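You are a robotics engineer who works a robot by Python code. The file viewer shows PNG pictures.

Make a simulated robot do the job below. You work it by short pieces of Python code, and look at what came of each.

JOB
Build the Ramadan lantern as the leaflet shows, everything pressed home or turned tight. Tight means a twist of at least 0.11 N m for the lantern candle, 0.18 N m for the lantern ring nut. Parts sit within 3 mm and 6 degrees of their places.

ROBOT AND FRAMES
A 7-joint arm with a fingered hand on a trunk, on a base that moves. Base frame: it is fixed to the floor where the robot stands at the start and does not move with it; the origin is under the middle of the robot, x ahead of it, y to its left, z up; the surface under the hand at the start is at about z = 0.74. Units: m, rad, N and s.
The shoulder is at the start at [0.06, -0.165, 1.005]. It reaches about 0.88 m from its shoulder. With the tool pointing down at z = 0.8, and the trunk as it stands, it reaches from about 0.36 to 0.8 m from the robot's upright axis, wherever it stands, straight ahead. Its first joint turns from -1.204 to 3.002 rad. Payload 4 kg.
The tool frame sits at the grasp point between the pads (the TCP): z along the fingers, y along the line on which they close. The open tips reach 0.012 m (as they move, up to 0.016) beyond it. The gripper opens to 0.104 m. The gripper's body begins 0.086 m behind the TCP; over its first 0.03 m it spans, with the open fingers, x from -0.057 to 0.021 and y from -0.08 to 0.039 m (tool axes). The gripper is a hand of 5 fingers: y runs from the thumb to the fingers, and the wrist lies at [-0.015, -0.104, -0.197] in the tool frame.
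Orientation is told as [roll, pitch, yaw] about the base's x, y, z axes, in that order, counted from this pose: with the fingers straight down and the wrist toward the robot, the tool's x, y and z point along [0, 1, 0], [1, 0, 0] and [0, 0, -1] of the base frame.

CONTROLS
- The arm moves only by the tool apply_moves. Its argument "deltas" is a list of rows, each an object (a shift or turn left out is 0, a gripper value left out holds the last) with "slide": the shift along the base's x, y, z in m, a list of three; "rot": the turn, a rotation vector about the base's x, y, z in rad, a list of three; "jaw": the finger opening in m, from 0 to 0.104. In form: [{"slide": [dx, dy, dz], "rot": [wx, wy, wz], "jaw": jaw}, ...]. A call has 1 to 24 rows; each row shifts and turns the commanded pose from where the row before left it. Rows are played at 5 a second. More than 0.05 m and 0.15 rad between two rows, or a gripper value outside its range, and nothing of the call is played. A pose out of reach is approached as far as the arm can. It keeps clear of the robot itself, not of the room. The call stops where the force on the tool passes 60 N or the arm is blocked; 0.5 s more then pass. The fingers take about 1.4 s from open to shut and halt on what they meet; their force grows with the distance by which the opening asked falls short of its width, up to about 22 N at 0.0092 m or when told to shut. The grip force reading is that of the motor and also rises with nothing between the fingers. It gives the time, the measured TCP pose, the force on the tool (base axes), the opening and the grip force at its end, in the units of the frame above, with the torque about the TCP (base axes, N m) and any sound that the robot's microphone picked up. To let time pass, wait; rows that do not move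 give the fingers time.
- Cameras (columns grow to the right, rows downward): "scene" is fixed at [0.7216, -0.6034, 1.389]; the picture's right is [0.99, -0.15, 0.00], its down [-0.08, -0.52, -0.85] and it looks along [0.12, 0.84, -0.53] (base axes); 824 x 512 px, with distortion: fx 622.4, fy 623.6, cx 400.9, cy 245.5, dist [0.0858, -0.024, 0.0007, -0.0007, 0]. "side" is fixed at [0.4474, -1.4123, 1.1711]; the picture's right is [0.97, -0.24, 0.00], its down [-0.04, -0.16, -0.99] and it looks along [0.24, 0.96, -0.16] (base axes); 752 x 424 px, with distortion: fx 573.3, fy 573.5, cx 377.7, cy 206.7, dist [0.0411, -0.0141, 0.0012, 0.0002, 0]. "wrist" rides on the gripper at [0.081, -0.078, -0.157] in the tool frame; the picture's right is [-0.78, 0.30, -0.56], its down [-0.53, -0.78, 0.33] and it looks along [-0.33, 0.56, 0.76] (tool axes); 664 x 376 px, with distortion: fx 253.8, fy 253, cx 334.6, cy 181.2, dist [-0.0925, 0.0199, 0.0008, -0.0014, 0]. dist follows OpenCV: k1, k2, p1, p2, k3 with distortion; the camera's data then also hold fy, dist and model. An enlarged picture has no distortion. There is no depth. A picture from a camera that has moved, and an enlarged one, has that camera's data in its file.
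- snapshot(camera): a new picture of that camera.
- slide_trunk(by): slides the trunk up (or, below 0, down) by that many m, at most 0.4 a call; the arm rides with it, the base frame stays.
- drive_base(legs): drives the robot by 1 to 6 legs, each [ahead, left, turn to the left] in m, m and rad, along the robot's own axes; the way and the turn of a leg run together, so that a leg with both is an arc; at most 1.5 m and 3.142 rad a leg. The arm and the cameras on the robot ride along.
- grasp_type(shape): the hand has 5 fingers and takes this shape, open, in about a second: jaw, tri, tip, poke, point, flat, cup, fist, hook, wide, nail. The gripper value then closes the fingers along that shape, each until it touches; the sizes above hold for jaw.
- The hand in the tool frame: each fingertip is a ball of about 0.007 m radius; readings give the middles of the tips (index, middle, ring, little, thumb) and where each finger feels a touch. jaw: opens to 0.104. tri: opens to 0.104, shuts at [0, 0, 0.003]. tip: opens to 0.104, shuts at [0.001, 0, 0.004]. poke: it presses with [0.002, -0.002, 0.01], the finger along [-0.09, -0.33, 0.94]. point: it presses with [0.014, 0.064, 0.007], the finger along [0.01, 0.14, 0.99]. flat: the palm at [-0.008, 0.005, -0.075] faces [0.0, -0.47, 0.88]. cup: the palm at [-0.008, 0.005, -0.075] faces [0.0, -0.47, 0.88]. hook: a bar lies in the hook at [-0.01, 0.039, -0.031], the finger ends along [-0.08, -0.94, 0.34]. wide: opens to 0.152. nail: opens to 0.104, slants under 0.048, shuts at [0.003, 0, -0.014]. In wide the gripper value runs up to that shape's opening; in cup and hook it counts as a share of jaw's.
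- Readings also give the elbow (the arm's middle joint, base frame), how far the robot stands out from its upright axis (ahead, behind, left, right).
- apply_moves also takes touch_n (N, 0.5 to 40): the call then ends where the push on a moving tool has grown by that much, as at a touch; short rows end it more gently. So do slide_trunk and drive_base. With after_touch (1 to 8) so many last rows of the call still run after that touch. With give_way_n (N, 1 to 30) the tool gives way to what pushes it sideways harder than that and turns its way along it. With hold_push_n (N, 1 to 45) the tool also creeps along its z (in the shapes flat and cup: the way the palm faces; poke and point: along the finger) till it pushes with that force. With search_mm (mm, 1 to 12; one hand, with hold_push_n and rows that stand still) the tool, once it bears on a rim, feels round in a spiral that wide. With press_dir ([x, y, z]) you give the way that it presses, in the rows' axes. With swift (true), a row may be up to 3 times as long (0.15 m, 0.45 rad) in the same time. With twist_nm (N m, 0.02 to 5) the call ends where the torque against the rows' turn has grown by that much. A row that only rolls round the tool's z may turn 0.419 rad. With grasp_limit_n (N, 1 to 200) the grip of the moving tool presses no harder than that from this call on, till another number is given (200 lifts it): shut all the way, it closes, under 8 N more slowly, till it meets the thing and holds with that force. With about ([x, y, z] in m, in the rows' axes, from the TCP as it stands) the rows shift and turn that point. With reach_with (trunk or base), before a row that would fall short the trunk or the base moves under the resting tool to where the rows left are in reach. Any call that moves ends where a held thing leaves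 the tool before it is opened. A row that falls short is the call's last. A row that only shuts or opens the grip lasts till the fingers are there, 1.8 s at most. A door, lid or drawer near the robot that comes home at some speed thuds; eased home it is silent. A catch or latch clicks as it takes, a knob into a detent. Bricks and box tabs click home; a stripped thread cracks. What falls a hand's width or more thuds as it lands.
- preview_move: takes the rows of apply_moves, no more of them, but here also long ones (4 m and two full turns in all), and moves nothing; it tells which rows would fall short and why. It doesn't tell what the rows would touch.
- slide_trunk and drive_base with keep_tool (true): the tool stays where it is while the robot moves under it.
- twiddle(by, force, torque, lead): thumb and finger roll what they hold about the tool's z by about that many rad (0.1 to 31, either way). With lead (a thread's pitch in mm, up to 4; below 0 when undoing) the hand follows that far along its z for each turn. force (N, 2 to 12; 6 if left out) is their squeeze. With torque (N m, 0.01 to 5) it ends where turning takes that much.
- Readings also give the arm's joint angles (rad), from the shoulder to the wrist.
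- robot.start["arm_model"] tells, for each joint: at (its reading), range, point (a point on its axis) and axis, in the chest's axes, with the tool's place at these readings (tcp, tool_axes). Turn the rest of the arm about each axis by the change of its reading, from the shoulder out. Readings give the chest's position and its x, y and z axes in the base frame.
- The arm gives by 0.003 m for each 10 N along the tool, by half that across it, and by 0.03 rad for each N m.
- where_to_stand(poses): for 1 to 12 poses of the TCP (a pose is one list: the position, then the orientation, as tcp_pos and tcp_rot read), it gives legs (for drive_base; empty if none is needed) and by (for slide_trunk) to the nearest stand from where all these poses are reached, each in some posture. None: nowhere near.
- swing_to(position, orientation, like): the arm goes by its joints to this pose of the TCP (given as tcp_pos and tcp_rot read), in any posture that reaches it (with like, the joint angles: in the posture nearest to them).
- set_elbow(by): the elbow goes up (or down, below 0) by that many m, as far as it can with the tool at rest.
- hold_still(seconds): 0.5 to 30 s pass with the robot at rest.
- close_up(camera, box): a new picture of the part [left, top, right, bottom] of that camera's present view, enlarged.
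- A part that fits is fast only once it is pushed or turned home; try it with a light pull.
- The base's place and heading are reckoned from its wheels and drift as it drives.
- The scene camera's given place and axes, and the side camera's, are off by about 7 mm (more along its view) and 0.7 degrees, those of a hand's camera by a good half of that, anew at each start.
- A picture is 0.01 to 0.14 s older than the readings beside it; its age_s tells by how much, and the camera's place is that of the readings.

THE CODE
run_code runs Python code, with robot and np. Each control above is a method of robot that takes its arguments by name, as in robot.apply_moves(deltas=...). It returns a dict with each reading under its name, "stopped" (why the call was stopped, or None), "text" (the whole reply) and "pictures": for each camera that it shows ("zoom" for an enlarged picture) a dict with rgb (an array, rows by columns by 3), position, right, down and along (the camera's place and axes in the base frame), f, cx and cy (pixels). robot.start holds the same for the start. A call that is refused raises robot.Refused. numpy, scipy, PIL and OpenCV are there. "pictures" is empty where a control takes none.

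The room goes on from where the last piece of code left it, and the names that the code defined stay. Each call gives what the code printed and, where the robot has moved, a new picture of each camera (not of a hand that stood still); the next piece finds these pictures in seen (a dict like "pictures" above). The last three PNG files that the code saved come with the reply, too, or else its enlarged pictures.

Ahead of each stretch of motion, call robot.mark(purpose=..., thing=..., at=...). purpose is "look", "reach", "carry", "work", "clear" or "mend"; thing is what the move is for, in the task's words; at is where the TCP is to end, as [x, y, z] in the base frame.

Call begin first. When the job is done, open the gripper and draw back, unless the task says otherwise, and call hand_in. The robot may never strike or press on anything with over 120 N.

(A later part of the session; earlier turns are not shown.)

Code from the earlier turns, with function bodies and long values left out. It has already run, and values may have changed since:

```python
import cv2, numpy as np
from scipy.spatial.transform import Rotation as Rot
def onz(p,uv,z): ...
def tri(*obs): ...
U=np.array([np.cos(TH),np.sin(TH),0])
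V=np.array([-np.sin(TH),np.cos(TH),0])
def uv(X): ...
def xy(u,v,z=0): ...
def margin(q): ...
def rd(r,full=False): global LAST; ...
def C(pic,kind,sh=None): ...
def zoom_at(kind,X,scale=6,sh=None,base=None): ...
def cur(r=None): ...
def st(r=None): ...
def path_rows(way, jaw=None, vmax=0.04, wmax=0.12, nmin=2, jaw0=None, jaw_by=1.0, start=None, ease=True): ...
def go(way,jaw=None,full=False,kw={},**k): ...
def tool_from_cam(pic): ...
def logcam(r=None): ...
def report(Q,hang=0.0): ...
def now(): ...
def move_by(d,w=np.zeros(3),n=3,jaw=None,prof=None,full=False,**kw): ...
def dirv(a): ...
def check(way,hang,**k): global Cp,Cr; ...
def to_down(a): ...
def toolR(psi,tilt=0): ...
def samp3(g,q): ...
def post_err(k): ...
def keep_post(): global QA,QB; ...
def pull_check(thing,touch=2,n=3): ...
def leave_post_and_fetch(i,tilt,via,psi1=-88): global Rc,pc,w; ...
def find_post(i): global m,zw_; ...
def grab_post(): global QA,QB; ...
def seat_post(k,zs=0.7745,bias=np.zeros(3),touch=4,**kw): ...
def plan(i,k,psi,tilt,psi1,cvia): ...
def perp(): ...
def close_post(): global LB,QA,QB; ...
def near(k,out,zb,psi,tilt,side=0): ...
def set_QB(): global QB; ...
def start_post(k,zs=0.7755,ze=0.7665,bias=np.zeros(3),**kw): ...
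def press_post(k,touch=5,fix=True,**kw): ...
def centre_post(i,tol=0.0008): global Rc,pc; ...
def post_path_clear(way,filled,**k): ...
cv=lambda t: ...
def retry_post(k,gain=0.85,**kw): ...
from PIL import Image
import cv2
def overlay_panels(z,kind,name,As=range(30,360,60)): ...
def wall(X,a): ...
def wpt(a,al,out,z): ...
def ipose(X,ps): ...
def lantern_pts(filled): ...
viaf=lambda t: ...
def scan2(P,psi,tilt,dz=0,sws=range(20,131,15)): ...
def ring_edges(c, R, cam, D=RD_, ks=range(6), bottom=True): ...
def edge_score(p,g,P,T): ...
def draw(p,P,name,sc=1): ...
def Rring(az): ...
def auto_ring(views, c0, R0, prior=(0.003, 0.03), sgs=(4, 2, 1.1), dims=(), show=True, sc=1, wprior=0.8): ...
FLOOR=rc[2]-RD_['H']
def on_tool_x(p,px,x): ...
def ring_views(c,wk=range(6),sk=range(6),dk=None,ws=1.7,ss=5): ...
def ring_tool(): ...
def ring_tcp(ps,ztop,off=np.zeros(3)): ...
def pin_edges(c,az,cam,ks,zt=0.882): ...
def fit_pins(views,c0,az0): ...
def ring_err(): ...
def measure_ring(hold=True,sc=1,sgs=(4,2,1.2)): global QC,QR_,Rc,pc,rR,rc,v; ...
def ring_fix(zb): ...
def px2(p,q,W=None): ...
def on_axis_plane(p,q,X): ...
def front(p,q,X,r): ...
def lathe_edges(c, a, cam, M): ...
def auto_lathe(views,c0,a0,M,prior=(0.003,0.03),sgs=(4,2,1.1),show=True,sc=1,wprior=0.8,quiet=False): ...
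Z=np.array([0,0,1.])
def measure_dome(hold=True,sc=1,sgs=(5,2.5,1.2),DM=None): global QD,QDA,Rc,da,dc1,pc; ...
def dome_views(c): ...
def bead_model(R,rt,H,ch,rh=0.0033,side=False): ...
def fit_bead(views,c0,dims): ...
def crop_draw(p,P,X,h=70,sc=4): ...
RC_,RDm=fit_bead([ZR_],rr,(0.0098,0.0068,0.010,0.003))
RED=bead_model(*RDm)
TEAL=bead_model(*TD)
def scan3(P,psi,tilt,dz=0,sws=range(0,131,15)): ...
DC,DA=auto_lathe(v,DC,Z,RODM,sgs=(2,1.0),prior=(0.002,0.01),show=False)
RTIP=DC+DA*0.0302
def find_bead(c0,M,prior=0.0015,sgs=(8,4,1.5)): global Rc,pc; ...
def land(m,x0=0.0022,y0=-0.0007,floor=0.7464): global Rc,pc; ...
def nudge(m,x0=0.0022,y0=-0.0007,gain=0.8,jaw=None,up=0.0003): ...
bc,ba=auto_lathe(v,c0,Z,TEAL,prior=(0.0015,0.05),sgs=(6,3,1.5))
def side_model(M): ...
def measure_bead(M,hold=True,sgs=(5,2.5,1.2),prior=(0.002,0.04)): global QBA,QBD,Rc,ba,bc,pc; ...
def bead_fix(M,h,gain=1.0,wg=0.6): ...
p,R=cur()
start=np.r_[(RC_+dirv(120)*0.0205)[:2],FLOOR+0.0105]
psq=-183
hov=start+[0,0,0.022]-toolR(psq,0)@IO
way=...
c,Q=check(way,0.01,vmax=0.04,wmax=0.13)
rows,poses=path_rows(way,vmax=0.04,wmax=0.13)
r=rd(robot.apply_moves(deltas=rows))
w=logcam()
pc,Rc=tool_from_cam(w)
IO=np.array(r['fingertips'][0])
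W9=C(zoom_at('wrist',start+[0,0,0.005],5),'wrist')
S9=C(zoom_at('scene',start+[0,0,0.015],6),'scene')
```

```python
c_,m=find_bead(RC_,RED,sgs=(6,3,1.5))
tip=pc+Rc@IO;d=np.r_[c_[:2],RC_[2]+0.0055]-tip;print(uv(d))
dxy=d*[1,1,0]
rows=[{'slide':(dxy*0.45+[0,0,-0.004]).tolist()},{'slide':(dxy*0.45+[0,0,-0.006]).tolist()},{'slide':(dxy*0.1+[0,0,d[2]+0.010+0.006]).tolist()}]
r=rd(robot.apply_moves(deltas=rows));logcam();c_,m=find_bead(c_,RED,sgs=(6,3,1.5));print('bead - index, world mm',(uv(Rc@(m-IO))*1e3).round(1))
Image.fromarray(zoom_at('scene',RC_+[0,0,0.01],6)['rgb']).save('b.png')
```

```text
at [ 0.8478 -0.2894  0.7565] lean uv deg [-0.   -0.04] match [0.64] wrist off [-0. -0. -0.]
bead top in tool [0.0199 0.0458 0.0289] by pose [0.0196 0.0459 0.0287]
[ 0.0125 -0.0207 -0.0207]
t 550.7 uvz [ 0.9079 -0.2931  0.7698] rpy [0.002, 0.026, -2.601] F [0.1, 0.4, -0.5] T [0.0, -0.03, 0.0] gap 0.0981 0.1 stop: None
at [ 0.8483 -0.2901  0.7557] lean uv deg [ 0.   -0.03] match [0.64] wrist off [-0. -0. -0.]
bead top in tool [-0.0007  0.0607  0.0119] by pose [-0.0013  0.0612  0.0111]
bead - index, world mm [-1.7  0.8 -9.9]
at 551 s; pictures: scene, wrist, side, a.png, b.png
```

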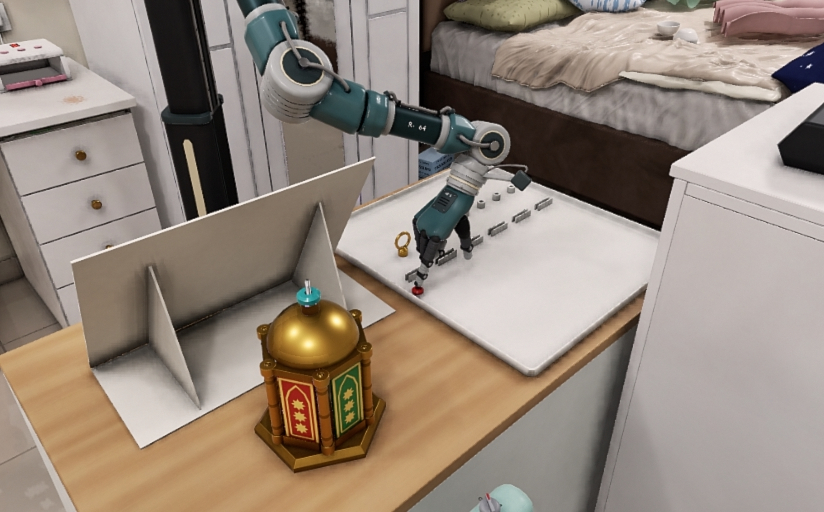

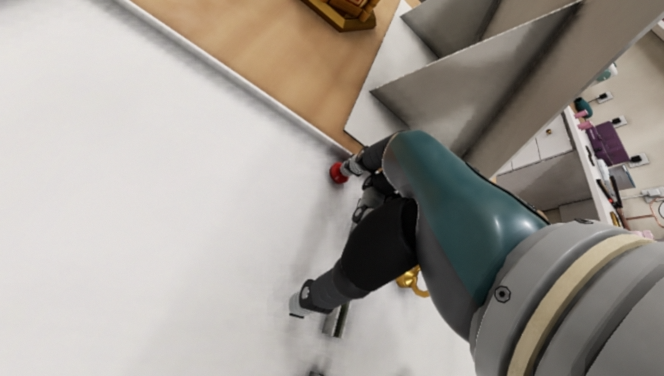

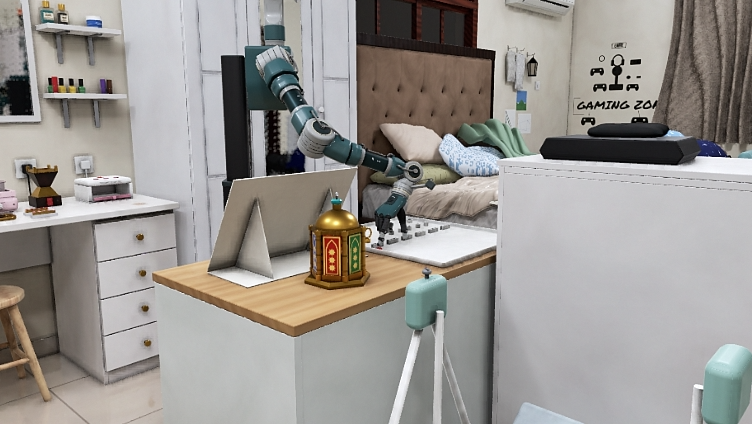

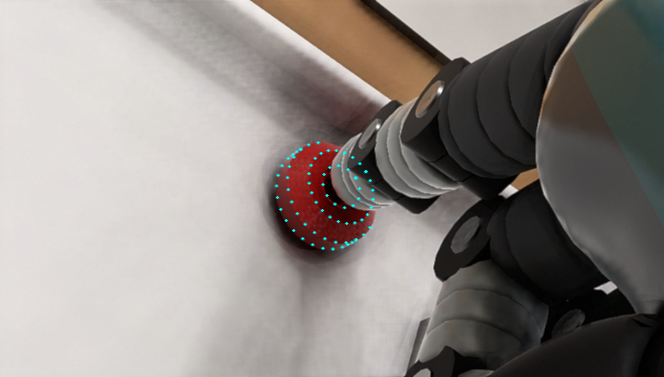

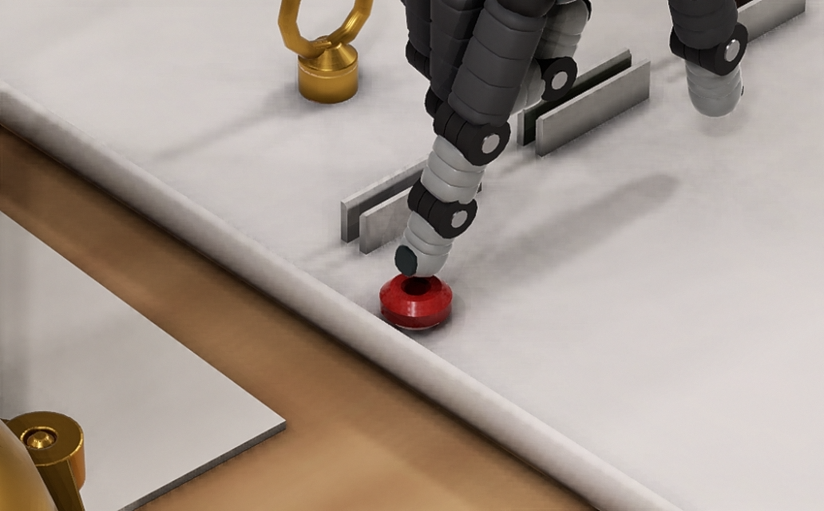

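```python
e=Rc@(m-IO)*[0.8,0.8,0]
rows=[{'slide':(e+[0,0,-0.0015]).tolist()}]+[{'slide':[0,0,-0.0012]}]*7
r=rd(robot.apply_moves(deltas=rows,touch_n=2));logcam();print(r['fingertips'][0],r.get('touch'))
c_,m=find_bead(c_,RED,sgs=(4,1.5));print('bead - index, world mm',(uv(Rc@(m-IO))*1e3).round(1))
Image.fromarray(zoom_at('scene',RC_+[0,0,0.01],6)['rgb']).save('b.png')
```

```text
t 552.6 uvz [ 0.9064 -0.2927  0.7641] rpy [0.002, 0.026, -2.601] F [0.1, -0.4, 1.2] T [-0.03, 0.06, -0.02] gap 0.0905 0.1 stop: stopped in row 7: the force on the tool changed by as much as was asked; the commanded pose now lies on the row's line, as far along as the tool got
[0.0005, 0.0591, 0.003] [[0.0026, 0.0638, 0.008], None, None, None, None]
at [ 0.8501 -0.2891  0.7546] lean uv deg [-0.01 -0.03] match [0.6] wrist off [-0. -0. -0.]
bead top in tool [-0.0009  0.0542  0.0081] by pose [0.0002 0.0559 0.0069]
bead - index, world mm [ 4.7  0.7 -6. ]
at 559 s; pictures: scene, wrist, side, a.png, b.png
```

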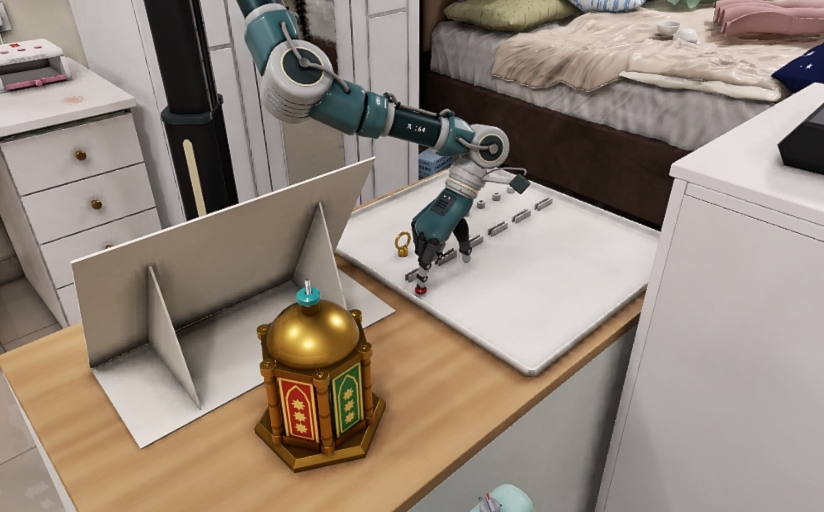

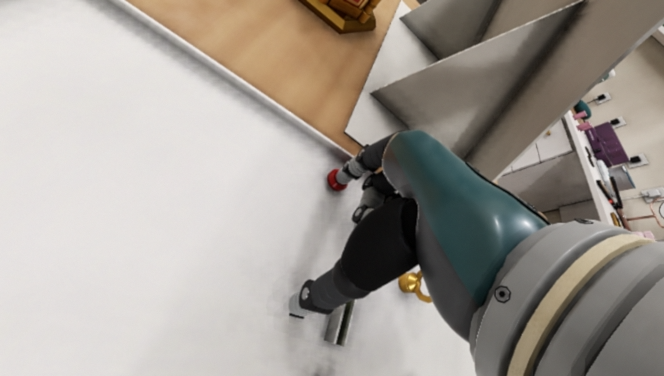

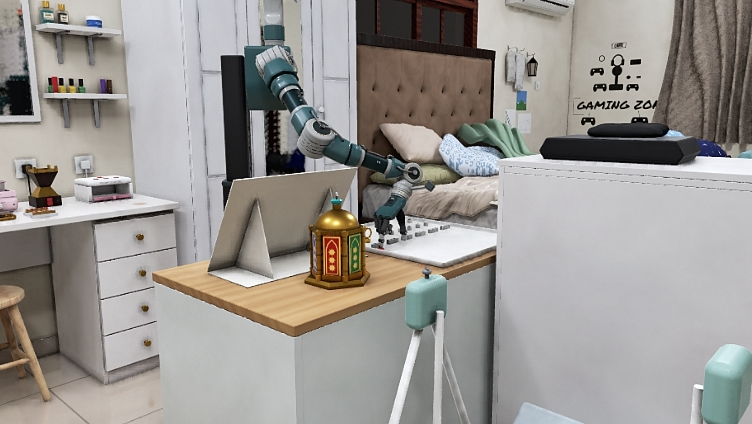

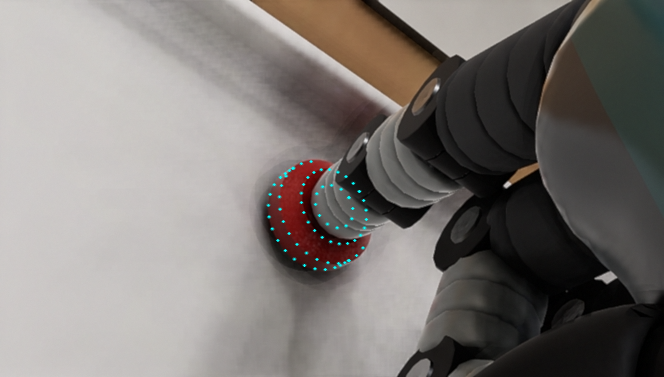

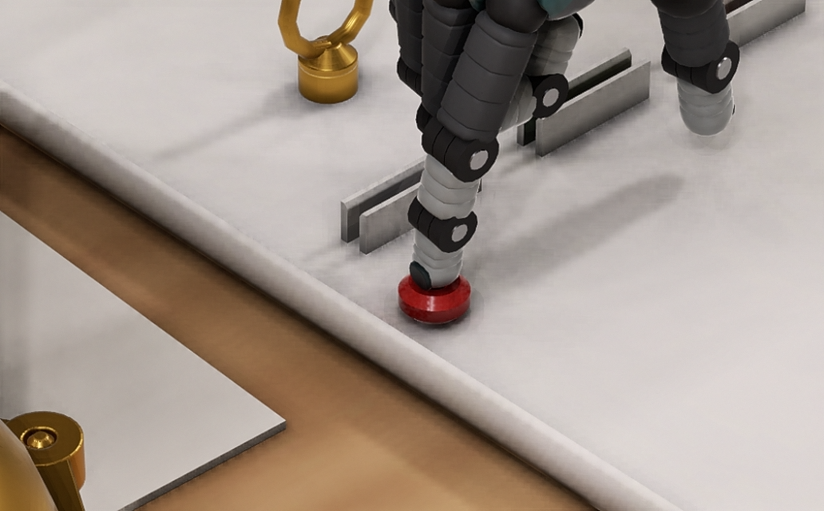

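```python
d=U*0.036-V*0.028;robot.mark(purpose='carry',thing='red bead',at=(cur()[0]+d).tolist())
r=move_by(d,n=6,hold_push_n=1.5);logcam();print(r['fingertips'][0],r.get('touch'))
pc,Rc=now();S9=C(zoom_at('scene',RC_+d,6),'scene');Image.fromarray(S9['rgb']).save('b.png')
def red_blob(p):
    a=p['rgb'].astype(int);k=(a[...,0]>70)&(a[...,0]>2.2*a[...,1])&(a[...,0]>2.0*a[...,2]);n,l,stt,cen=cv2.connectedComponentsWithStats(k.astype(np.uint8));i=1+np.argmax(stt[1:,4]);return cen[i],stt[i]
q,stt=red_blob(S9);c0=onz(S9,q,0.7515);c0[2]=RC_[2];print(uv(c0),stt)
```

```text
t 561.4 uvz [ 0.9408 -0.3211  0.7672] rpy [0.0, 0.026, -2.599] F [0.2, 0.3, 2.2] T [-0.05, 0.07, -0.05] gap 0.0904 0.1 stop: None
[0.0009, 0.0461, 0.0045] [[0.0038, 0.0511, 0.0112], None, None, None, None]
[ 0.8886 -0.3203  0.7566] [ 398  243   71   46 1931]
at 565 s; pictures: scene, wrist, side, b.png
```

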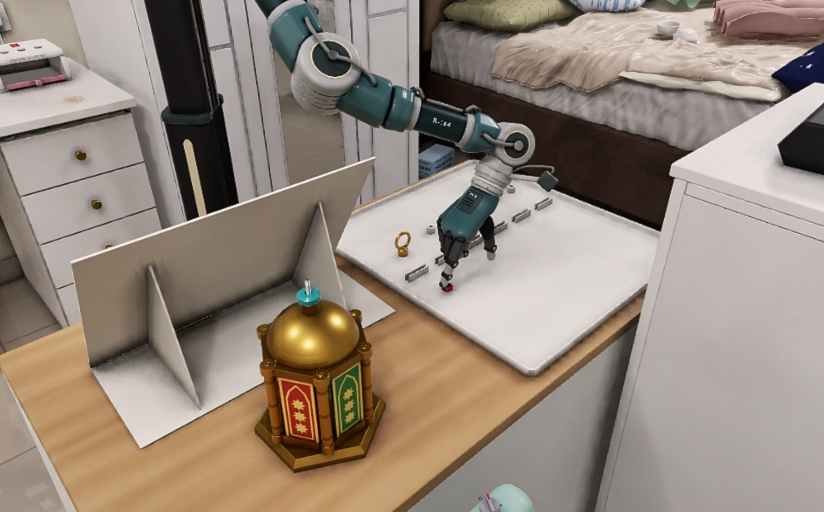

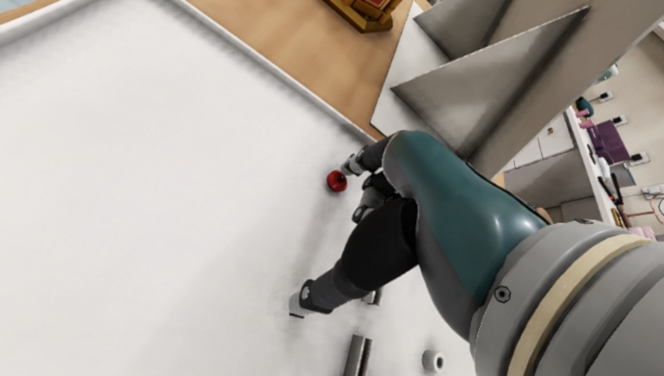

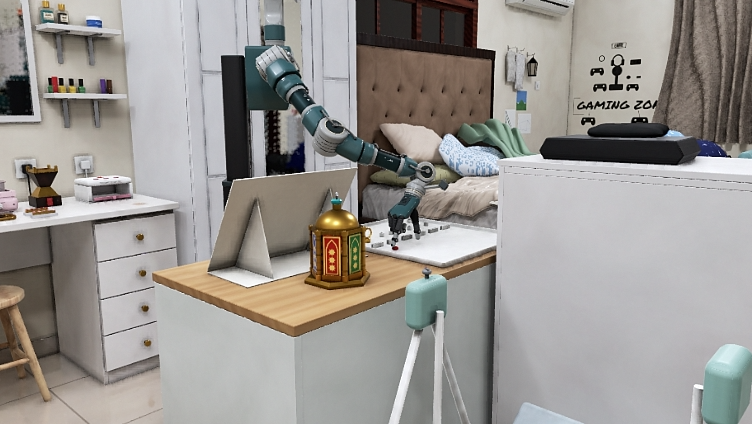

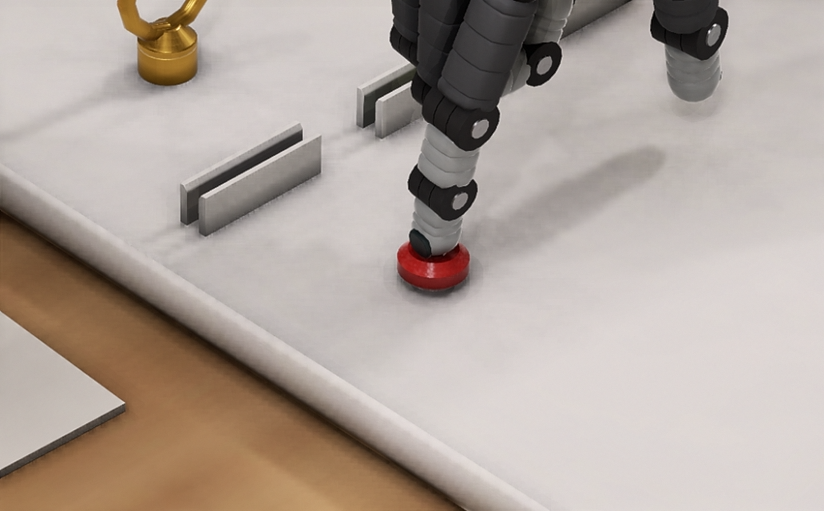

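```python
sn=robot.snapshot(camera='wrist');print({k:sn.get(k) for k in('finger_gap','fingertips','touch','tcp_pos','contact_force')})
pc,Rc=now();S9=C(zoom_at('scene',c0,6),'scene');D9=C(zoom_at('side',c0,6),'side');W9=C(zoom_at('wrist',c0,5),'wrist')
c0=tri((S9,red_blob(S9)[0]),(W9,red_blob(W9)[0]))[0];print(uv(c0));c0[2]=RC_[2]
rc2,ra2=auto_lathe([(S9,0),(W9,1)],c0,Z,RED,prior=(0.003,0.03),sgs=(6,3,1.2))
```

```text
{'finger_gap': None, 'fingertips': None, 'touch': None, 'tcp_pos': None, 'contact_force': None}
[ 0.8926 -0.3187  0.749 ]
at [ 0.8913 -0.3176  0.7558] lean uv deg [ 0.15 -0.05] match [0.59, 0.65] wrist off [-0.   0.2 -0.2]
at 571 s; pictures: a.png, b.png
```

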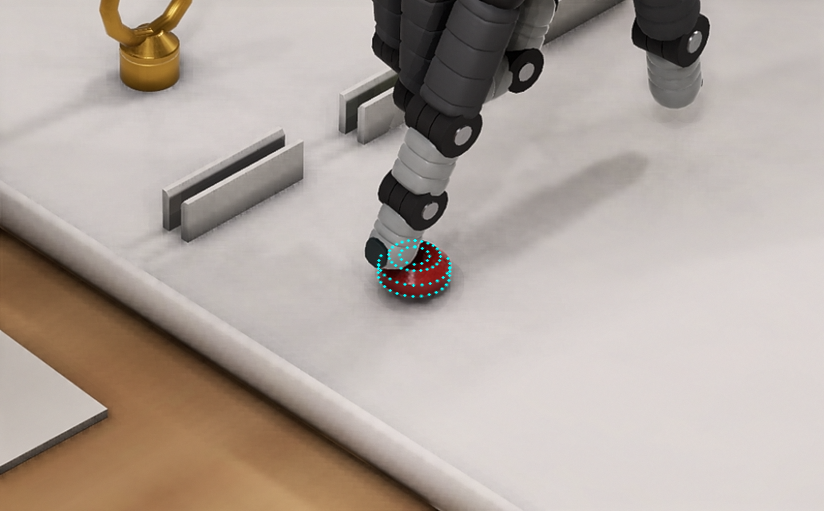

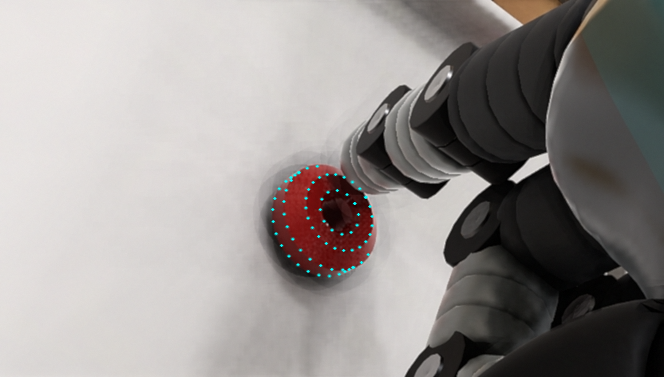

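```python
rc2[2]=0.7563;ROLL=-1.8;psq=-178;Rg=toolR(psq,0);NB=np.array([0.0024,-0.001,-0.0146])
tg=np.r_[rc2[:2],FLOOR+0.008+0.006]-Rg@NB;d=tg-pc;wv=Rot.from_matrix(Rg@Rc.T).as_rotvec();print(uv(d),np.degrees(wv));dxy=d*[1,1,0]
robot.mark(purpose='reach',thing='red bead',at=(tg-[0,0,0.006]).tolist())
rows=[{'slide':[0,0,0.008]},{'slide':[0,0,0.004],'jaw':0.075}]+[{'slide':(dxy*a).tolist(),'rot':(wv*a).tolist(),'jaw':0.031} for a in(0.12,0.22,0.24,0.22,0.13,0.07)]+[{'jaw':0.031}]
r=rd(robot.apply_moves(deltas=rows));print(r['fingertips'][0],r['fingertips'][4])
assert r['finger_gap']<0.04 and r['fingertips'][0][2]<-0.01
pc,Rc=now();d=tg-pc;print(uv(d))
r=move_by(d,n=3,prof=[0.4,0.42,0.18]);logcam();print(r['fingertips'][0],r['fingertips'][4],r.get('touch'))
c_,m=find_bead(rc2,RED)
```

```text
[-0.0513  0.0056 -0.0217] [-1.6827  2.8744  5.1742]
t 574.4 uvz [ 0.8893 -0.3154  0.7768] rpy [0.002, -0.032, -2.512] F [0.2, -0.2, -0.3] T [0.0, -0.02, 0.02] gap 0.0303 0.0 stop: None
[0.0017, 0.0218, -0.014] [0.0019, -0.0229, -0.0153]
[ 0.0008 -0.001  -0.0321]
t 575.3 uvz [ 0.8906 -0.3167  0.746 ] rpy [0.001, -0.032, -2.512] F [0.3, 1.1, 0.5] T [0.07, -0.02, -0.02] gap 0.0301 0.2 stop: None
[0.0022, 0.0231, -0.014] [0.002, -0.0244, -0.0152] None
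at [ 0.8916 -0.3182  0.7555] lean uv deg [ 0.02 -0.  ] match [0.66] wrist off [-0. -0. -0.]
bead top in tool [ 0.0015 -0.0011 -0.0094] by pose [ 0.0009 -0.0008 -0.0101]
at 575 s; pictures: scene, wrist, side, a.png
```

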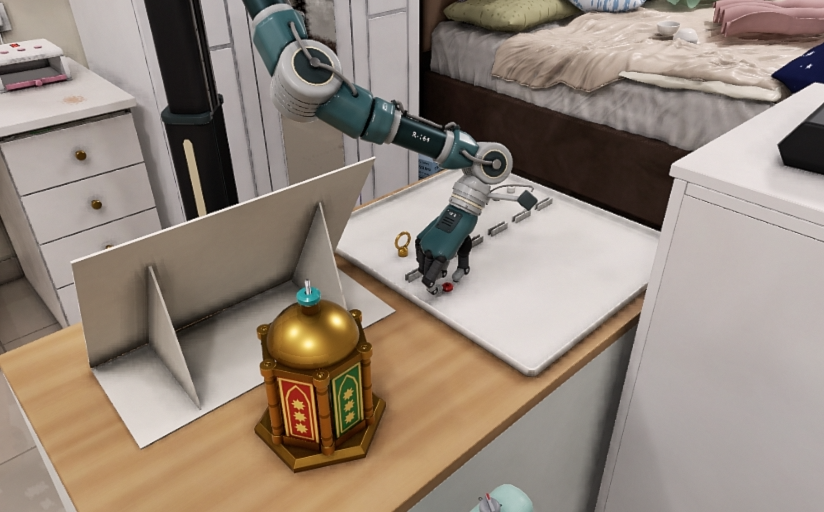

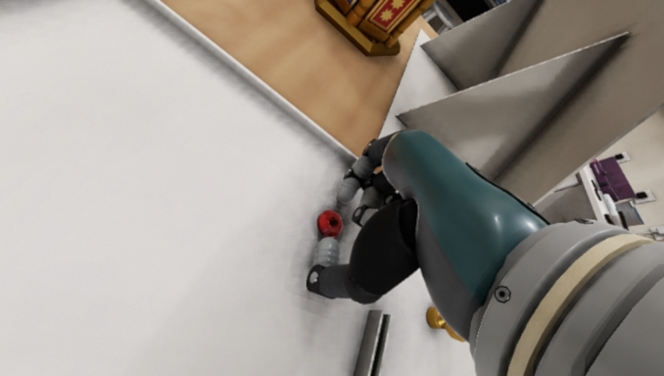

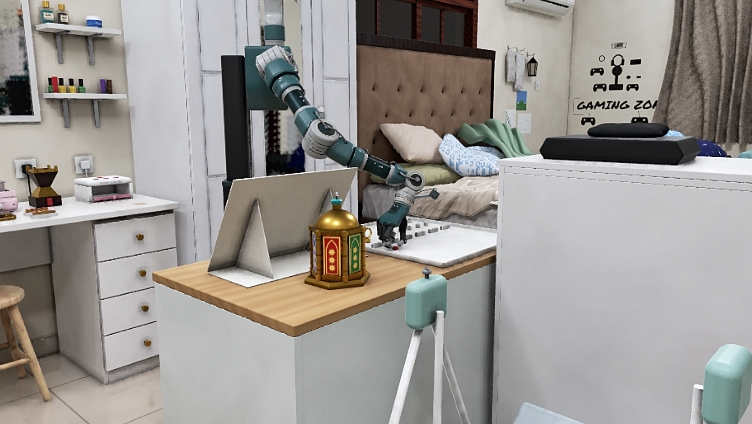

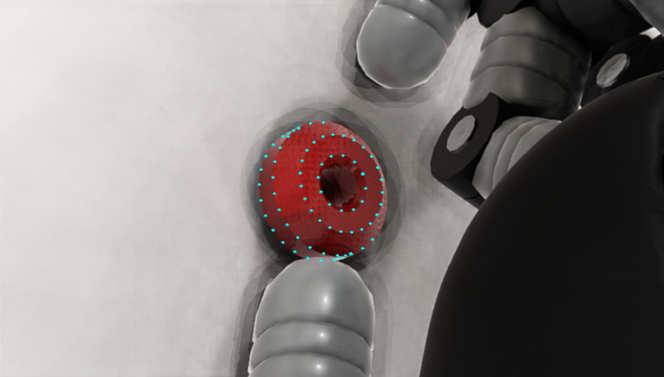

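```python
land(m,x0=0.0021,y0=-0.001,floor=0.7455);c_,m=find_bead(c_,RED)
```

```text
[0.0001 0.0006 0.    ] 0.007488040729854872
t 577.4 uvz [ 0.8904 -0.3148  0.7391] rpy [0.002, -0.032, -2.512] F [-0.7, -0.3, 0.5] T [0.0, -0.01, 0.01] gap 0.0302 0.0 stop: stopped in row 8: the force on the tool changed by as much as was asked; the commanded pose now lies on the row's line, as far along as the tool got
[0.0022, 0.0231, -0.014] [0.002, -0.0244, -0.0152] [None, None, None, None, [0.0025, -0.0238, -0.0074]]
at [ 0.8909 -0.3186  0.7557] lean uv deg [ 0.   -0.03] match [0.67] wrist off [-0. -0. -0.]
bead top in tool [ 0.0024 -0.0004 -0.0173] by pose [ 0.002  -0.0011 -0.0171]
at 577 s; pictures: scene, wrist, side, a.png
```

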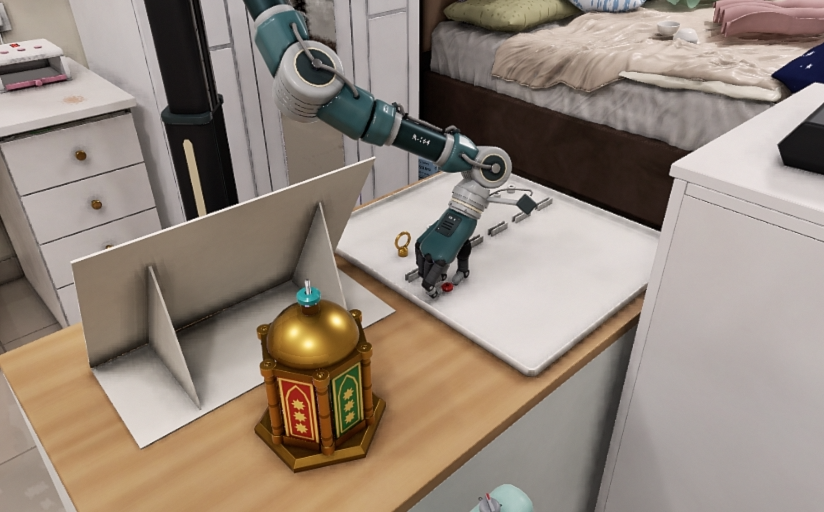

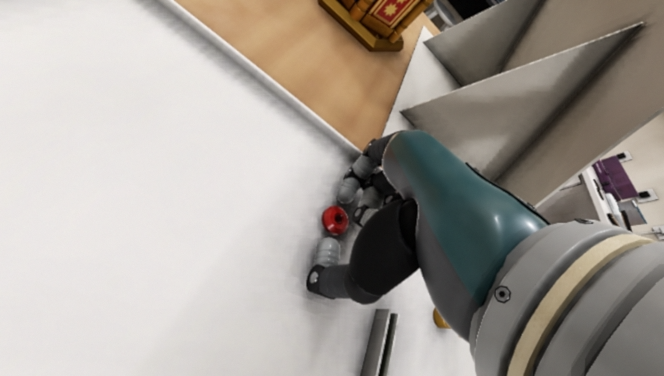

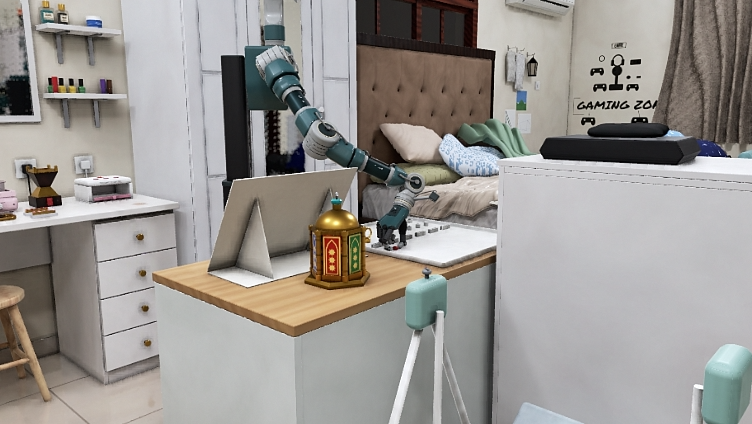

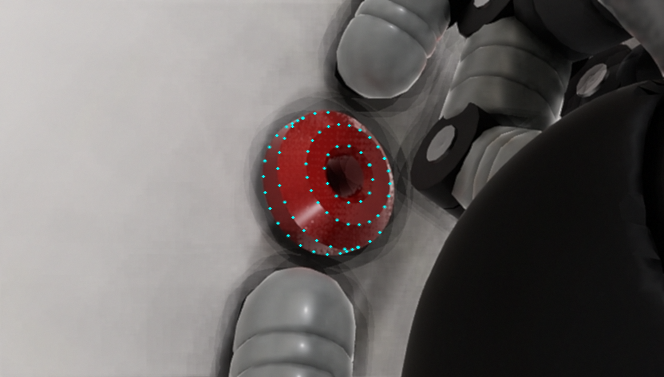

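```python
r=rd(robot.apply_moves(deltas=[{},{},{'jaw':0.0},{},{}],grasp_limit_n=6,hold_push_n=3));logcam();print(r['fingertips'][0],r['fingertips'][4],r.get('touch'))
c_,m=find_bead(c_,RED,sgs=(4,1.5))
robot.mark(purpose='carry',thing='red bead',at=(DC+[0,0,0.005]).tolist())
r=rd(robot.apply_moves(deltas=[{'slide':[0,0,0.003]},{'slide':[0,0,0.006]},{'slide':[0,0,0.008]}]));logcam();print(r['fingertips'][0],r['fingertips'][4],r.get('touch'))
pc,Rc=now();QBD=m;QBA=Rc.T@Z;measure_bead(RED)
```

```text
t 578.9 uvz [ 0.892  -0.3164  0.737 ] rpy [0.002, -0.032, -2.512] F [0.4, 0.6, 2.3] T [0.04, 0.01, 0.0] gap 0.0168 5.9 stop: None
[0.0025, 0.0141, -0.0145] [0.0018, -0.017, -0.0166] [[0.0044, 0.0094, -0.0127], None, None, None, [0.0013, -0.0127, -0.0119]]
at [ 0.8917 -0.3176  0.7555] lean uv deg [ 0.01 -0.01] match [0.58] wrist off [-0. -0. -0.]
bead top in tool [ 0.0013 -0.0008 -0.0168] by pose [ 0.0023  0.0001 -0.017 ]
t 580.0 uvz [ 0.892  -0.3157  0.7539] rpy [0.002, -0.032, -2.512] F [0.4, 1.0, 0.0] T [0.02, -0.02, 0.0] gap 0.0141 6.4 stop: None
[0.0025, 0.0141, -0.0145] [0.0029, -0.0163, -0.0154] [[0.0027, 0.0087, -0.0118], None, None, None, [0.0008, -0.01, -0.0135]]
at [ 0.8934 -0.3173  0.7716] lean uv deg [ 0.45 -0.72] match [0.61, 0.59, 0.58] wrist off [-0.8 -0.2 -0.3]
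   in tool [ 0.0021 -0.0016 -0.018 ] [ 0.0134  0.0243 -0.9996] bottom - rod tip mm [ 331.1   76.6 -206.9]
at 580 s; pictures: scene, wrist, side, a.png
```

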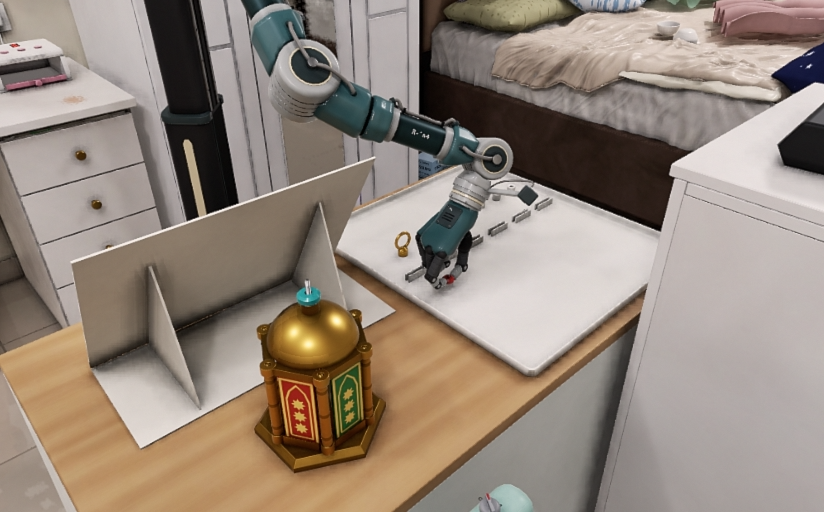

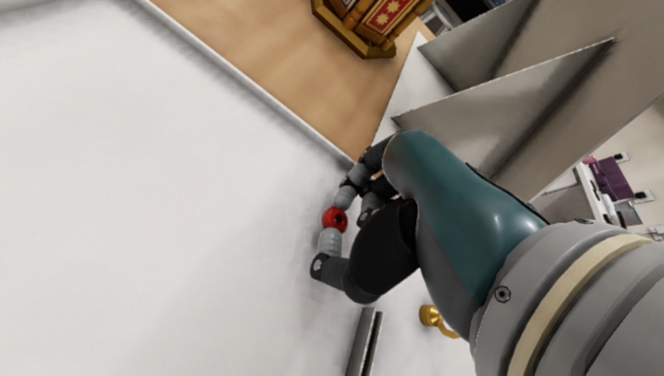

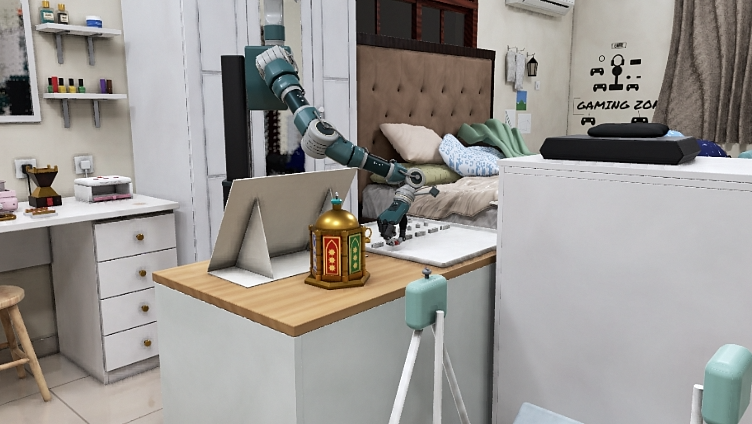

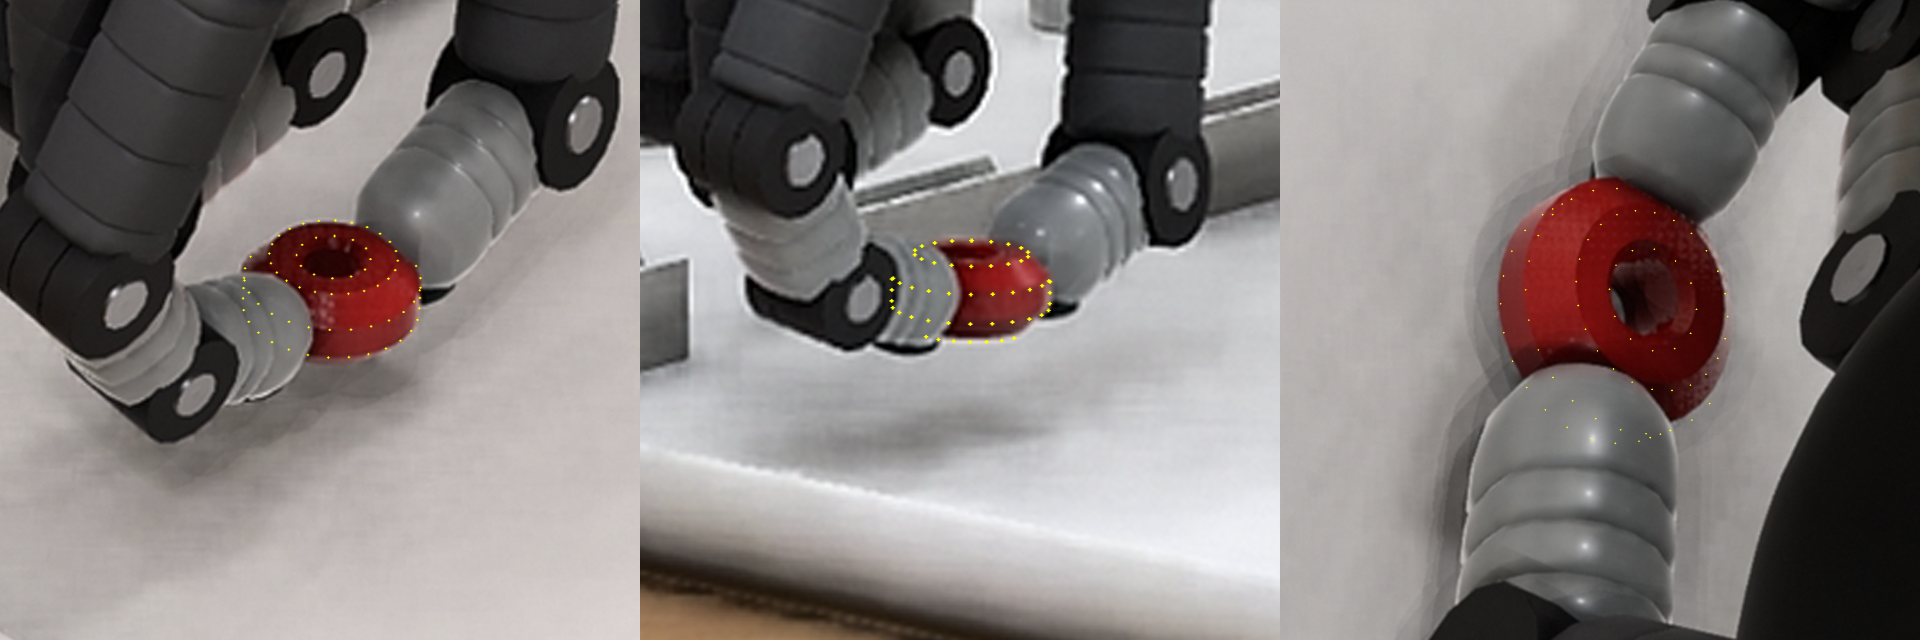

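```python
psr=-194;p,R=cur()
tg=RTIP+[0,0,0.010+0.008]-toolR(psr,0)@QBD
way=[(p+[0,0,0.02],-178,0),(xy(0.85,-0.36,0.865),-177,0),(xy(0.73,-0.39,0.962),-181,0),(xy(0.63,-0.394,0.98),-189,0),(tg,psr,0)]
c,Q=check(way,0.01,vmax=0.038,wmax=0.12);assert c>0.03 and min(margin(q) for q in Q)>0.05
r=go(way,vmax=0.038,wmax=0.12);logcam();print(r.get('touch'));measure_bead(RED)
```

```text
rows 14 min clear 0.054 at row 2 min margin 0.09 err 0.0000 max dq 0.11 end sw 72 [ 0.06  1.49 -0.47  1.11  1.13 -1.59  2.27]
t 584.0 uvz [ 0.5606 -0.3883  0.9689] rpy [-0.002, -0.032, -2.787] F [-0.5, 0.1, 0.6] T [0.02, -0.03, -0.01] gap 0.0141 6.4 stop: None
   psi 166.1 sw 69 q [ 0.021  1.52  -0.469  1.147  1.171 -1.569  2.293] elbow [ 0.591  -0.1142  1.2977] chest z 1.3235 leaflet hand 0.126
   miss mm [-0.1  2.9  0.3]
[[0.0024, 0.0089, -0.0119], None, None, None, [0.0008, -0.01, -0.0123]]
at [ 0.56   -0.3934  0.986 ] lean uv deg [ 0.23 -0.43] match [0.6, 0.62, 0.58] wrist off [0.5 1.6 0.8]
   in tool [ 0.0037 -0.0004 -0.0162] [ 0.0028  0.026  -0.9997] bottom - rod tip mm [-2.3  0.5  7.5]
at 584 s; pictures: scene, wrist, side, a.png
```

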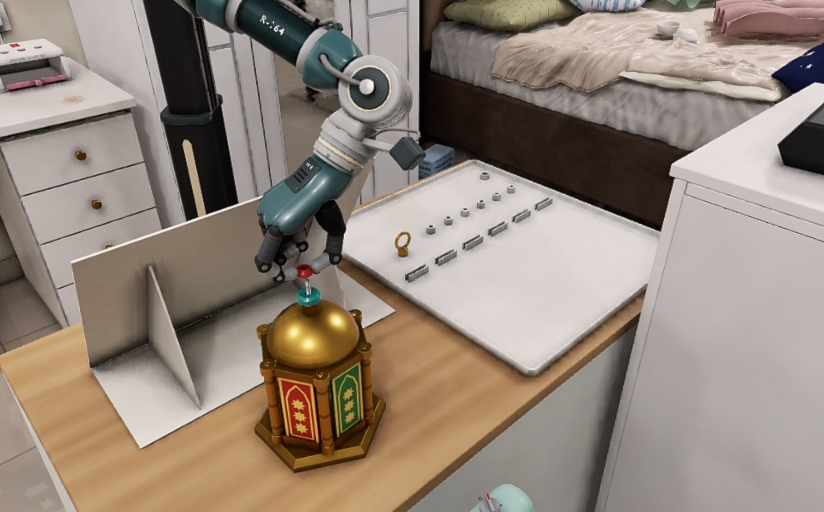

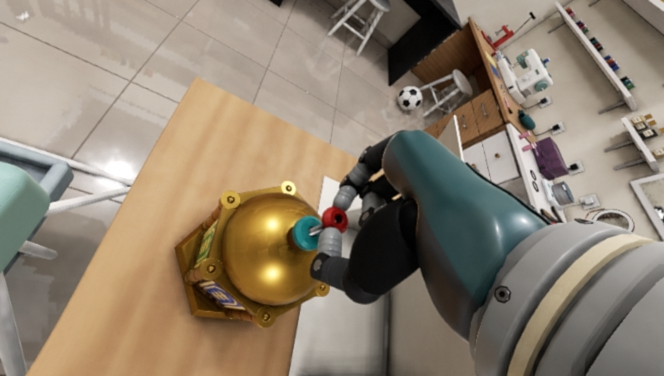

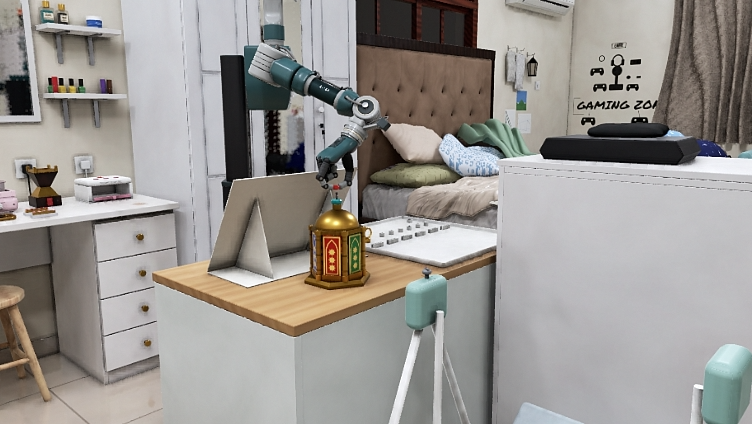

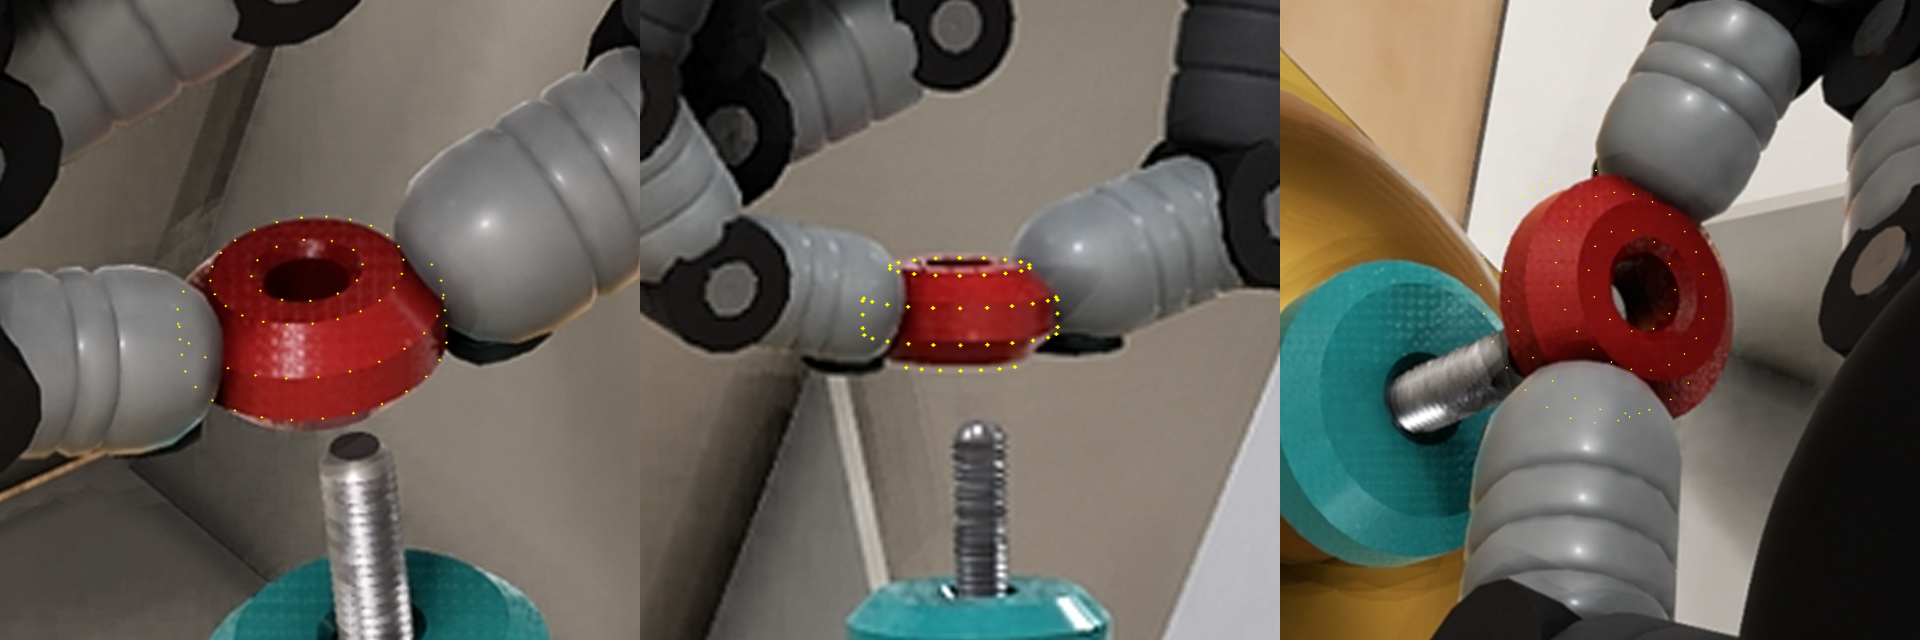

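```python
d,wv=bead_fix(RED,0.002,1.0,0.0)
d=RTIP+[0,0,0.002]-(bc-ba*0.010)
move_by(d,n=2,touch_n=2);logcam();measure_bead(RED)
```

```text
[ 0.0024 -0.0005 -0.0055] [-0.2223 -0.4338  0.    ]
t 585.0 uvz [ 0.5629 -0.3914  0.9623] rpy [-0.002, -0.032, -2.787] F [-0.2, -1.2, -0.7] T [0.05, 0.0, -0.05] gap 0.0141 5.8 stop: None
at [ 0.562  -0.3944  0.9796] lean uv deg [ 0.1  -0.31] match [0.61, 0.59, 0.6] wrist off [-0.2  0.5  0.3]
   in tool [ 0.003  -0.0013 -0.0177] [ 0.0007  0.0296 -0.9996] bottom - rod tip mm [-0.3 -0.5  1. ]
at 585 s; pictures: scene, wrist, side, a.png
```

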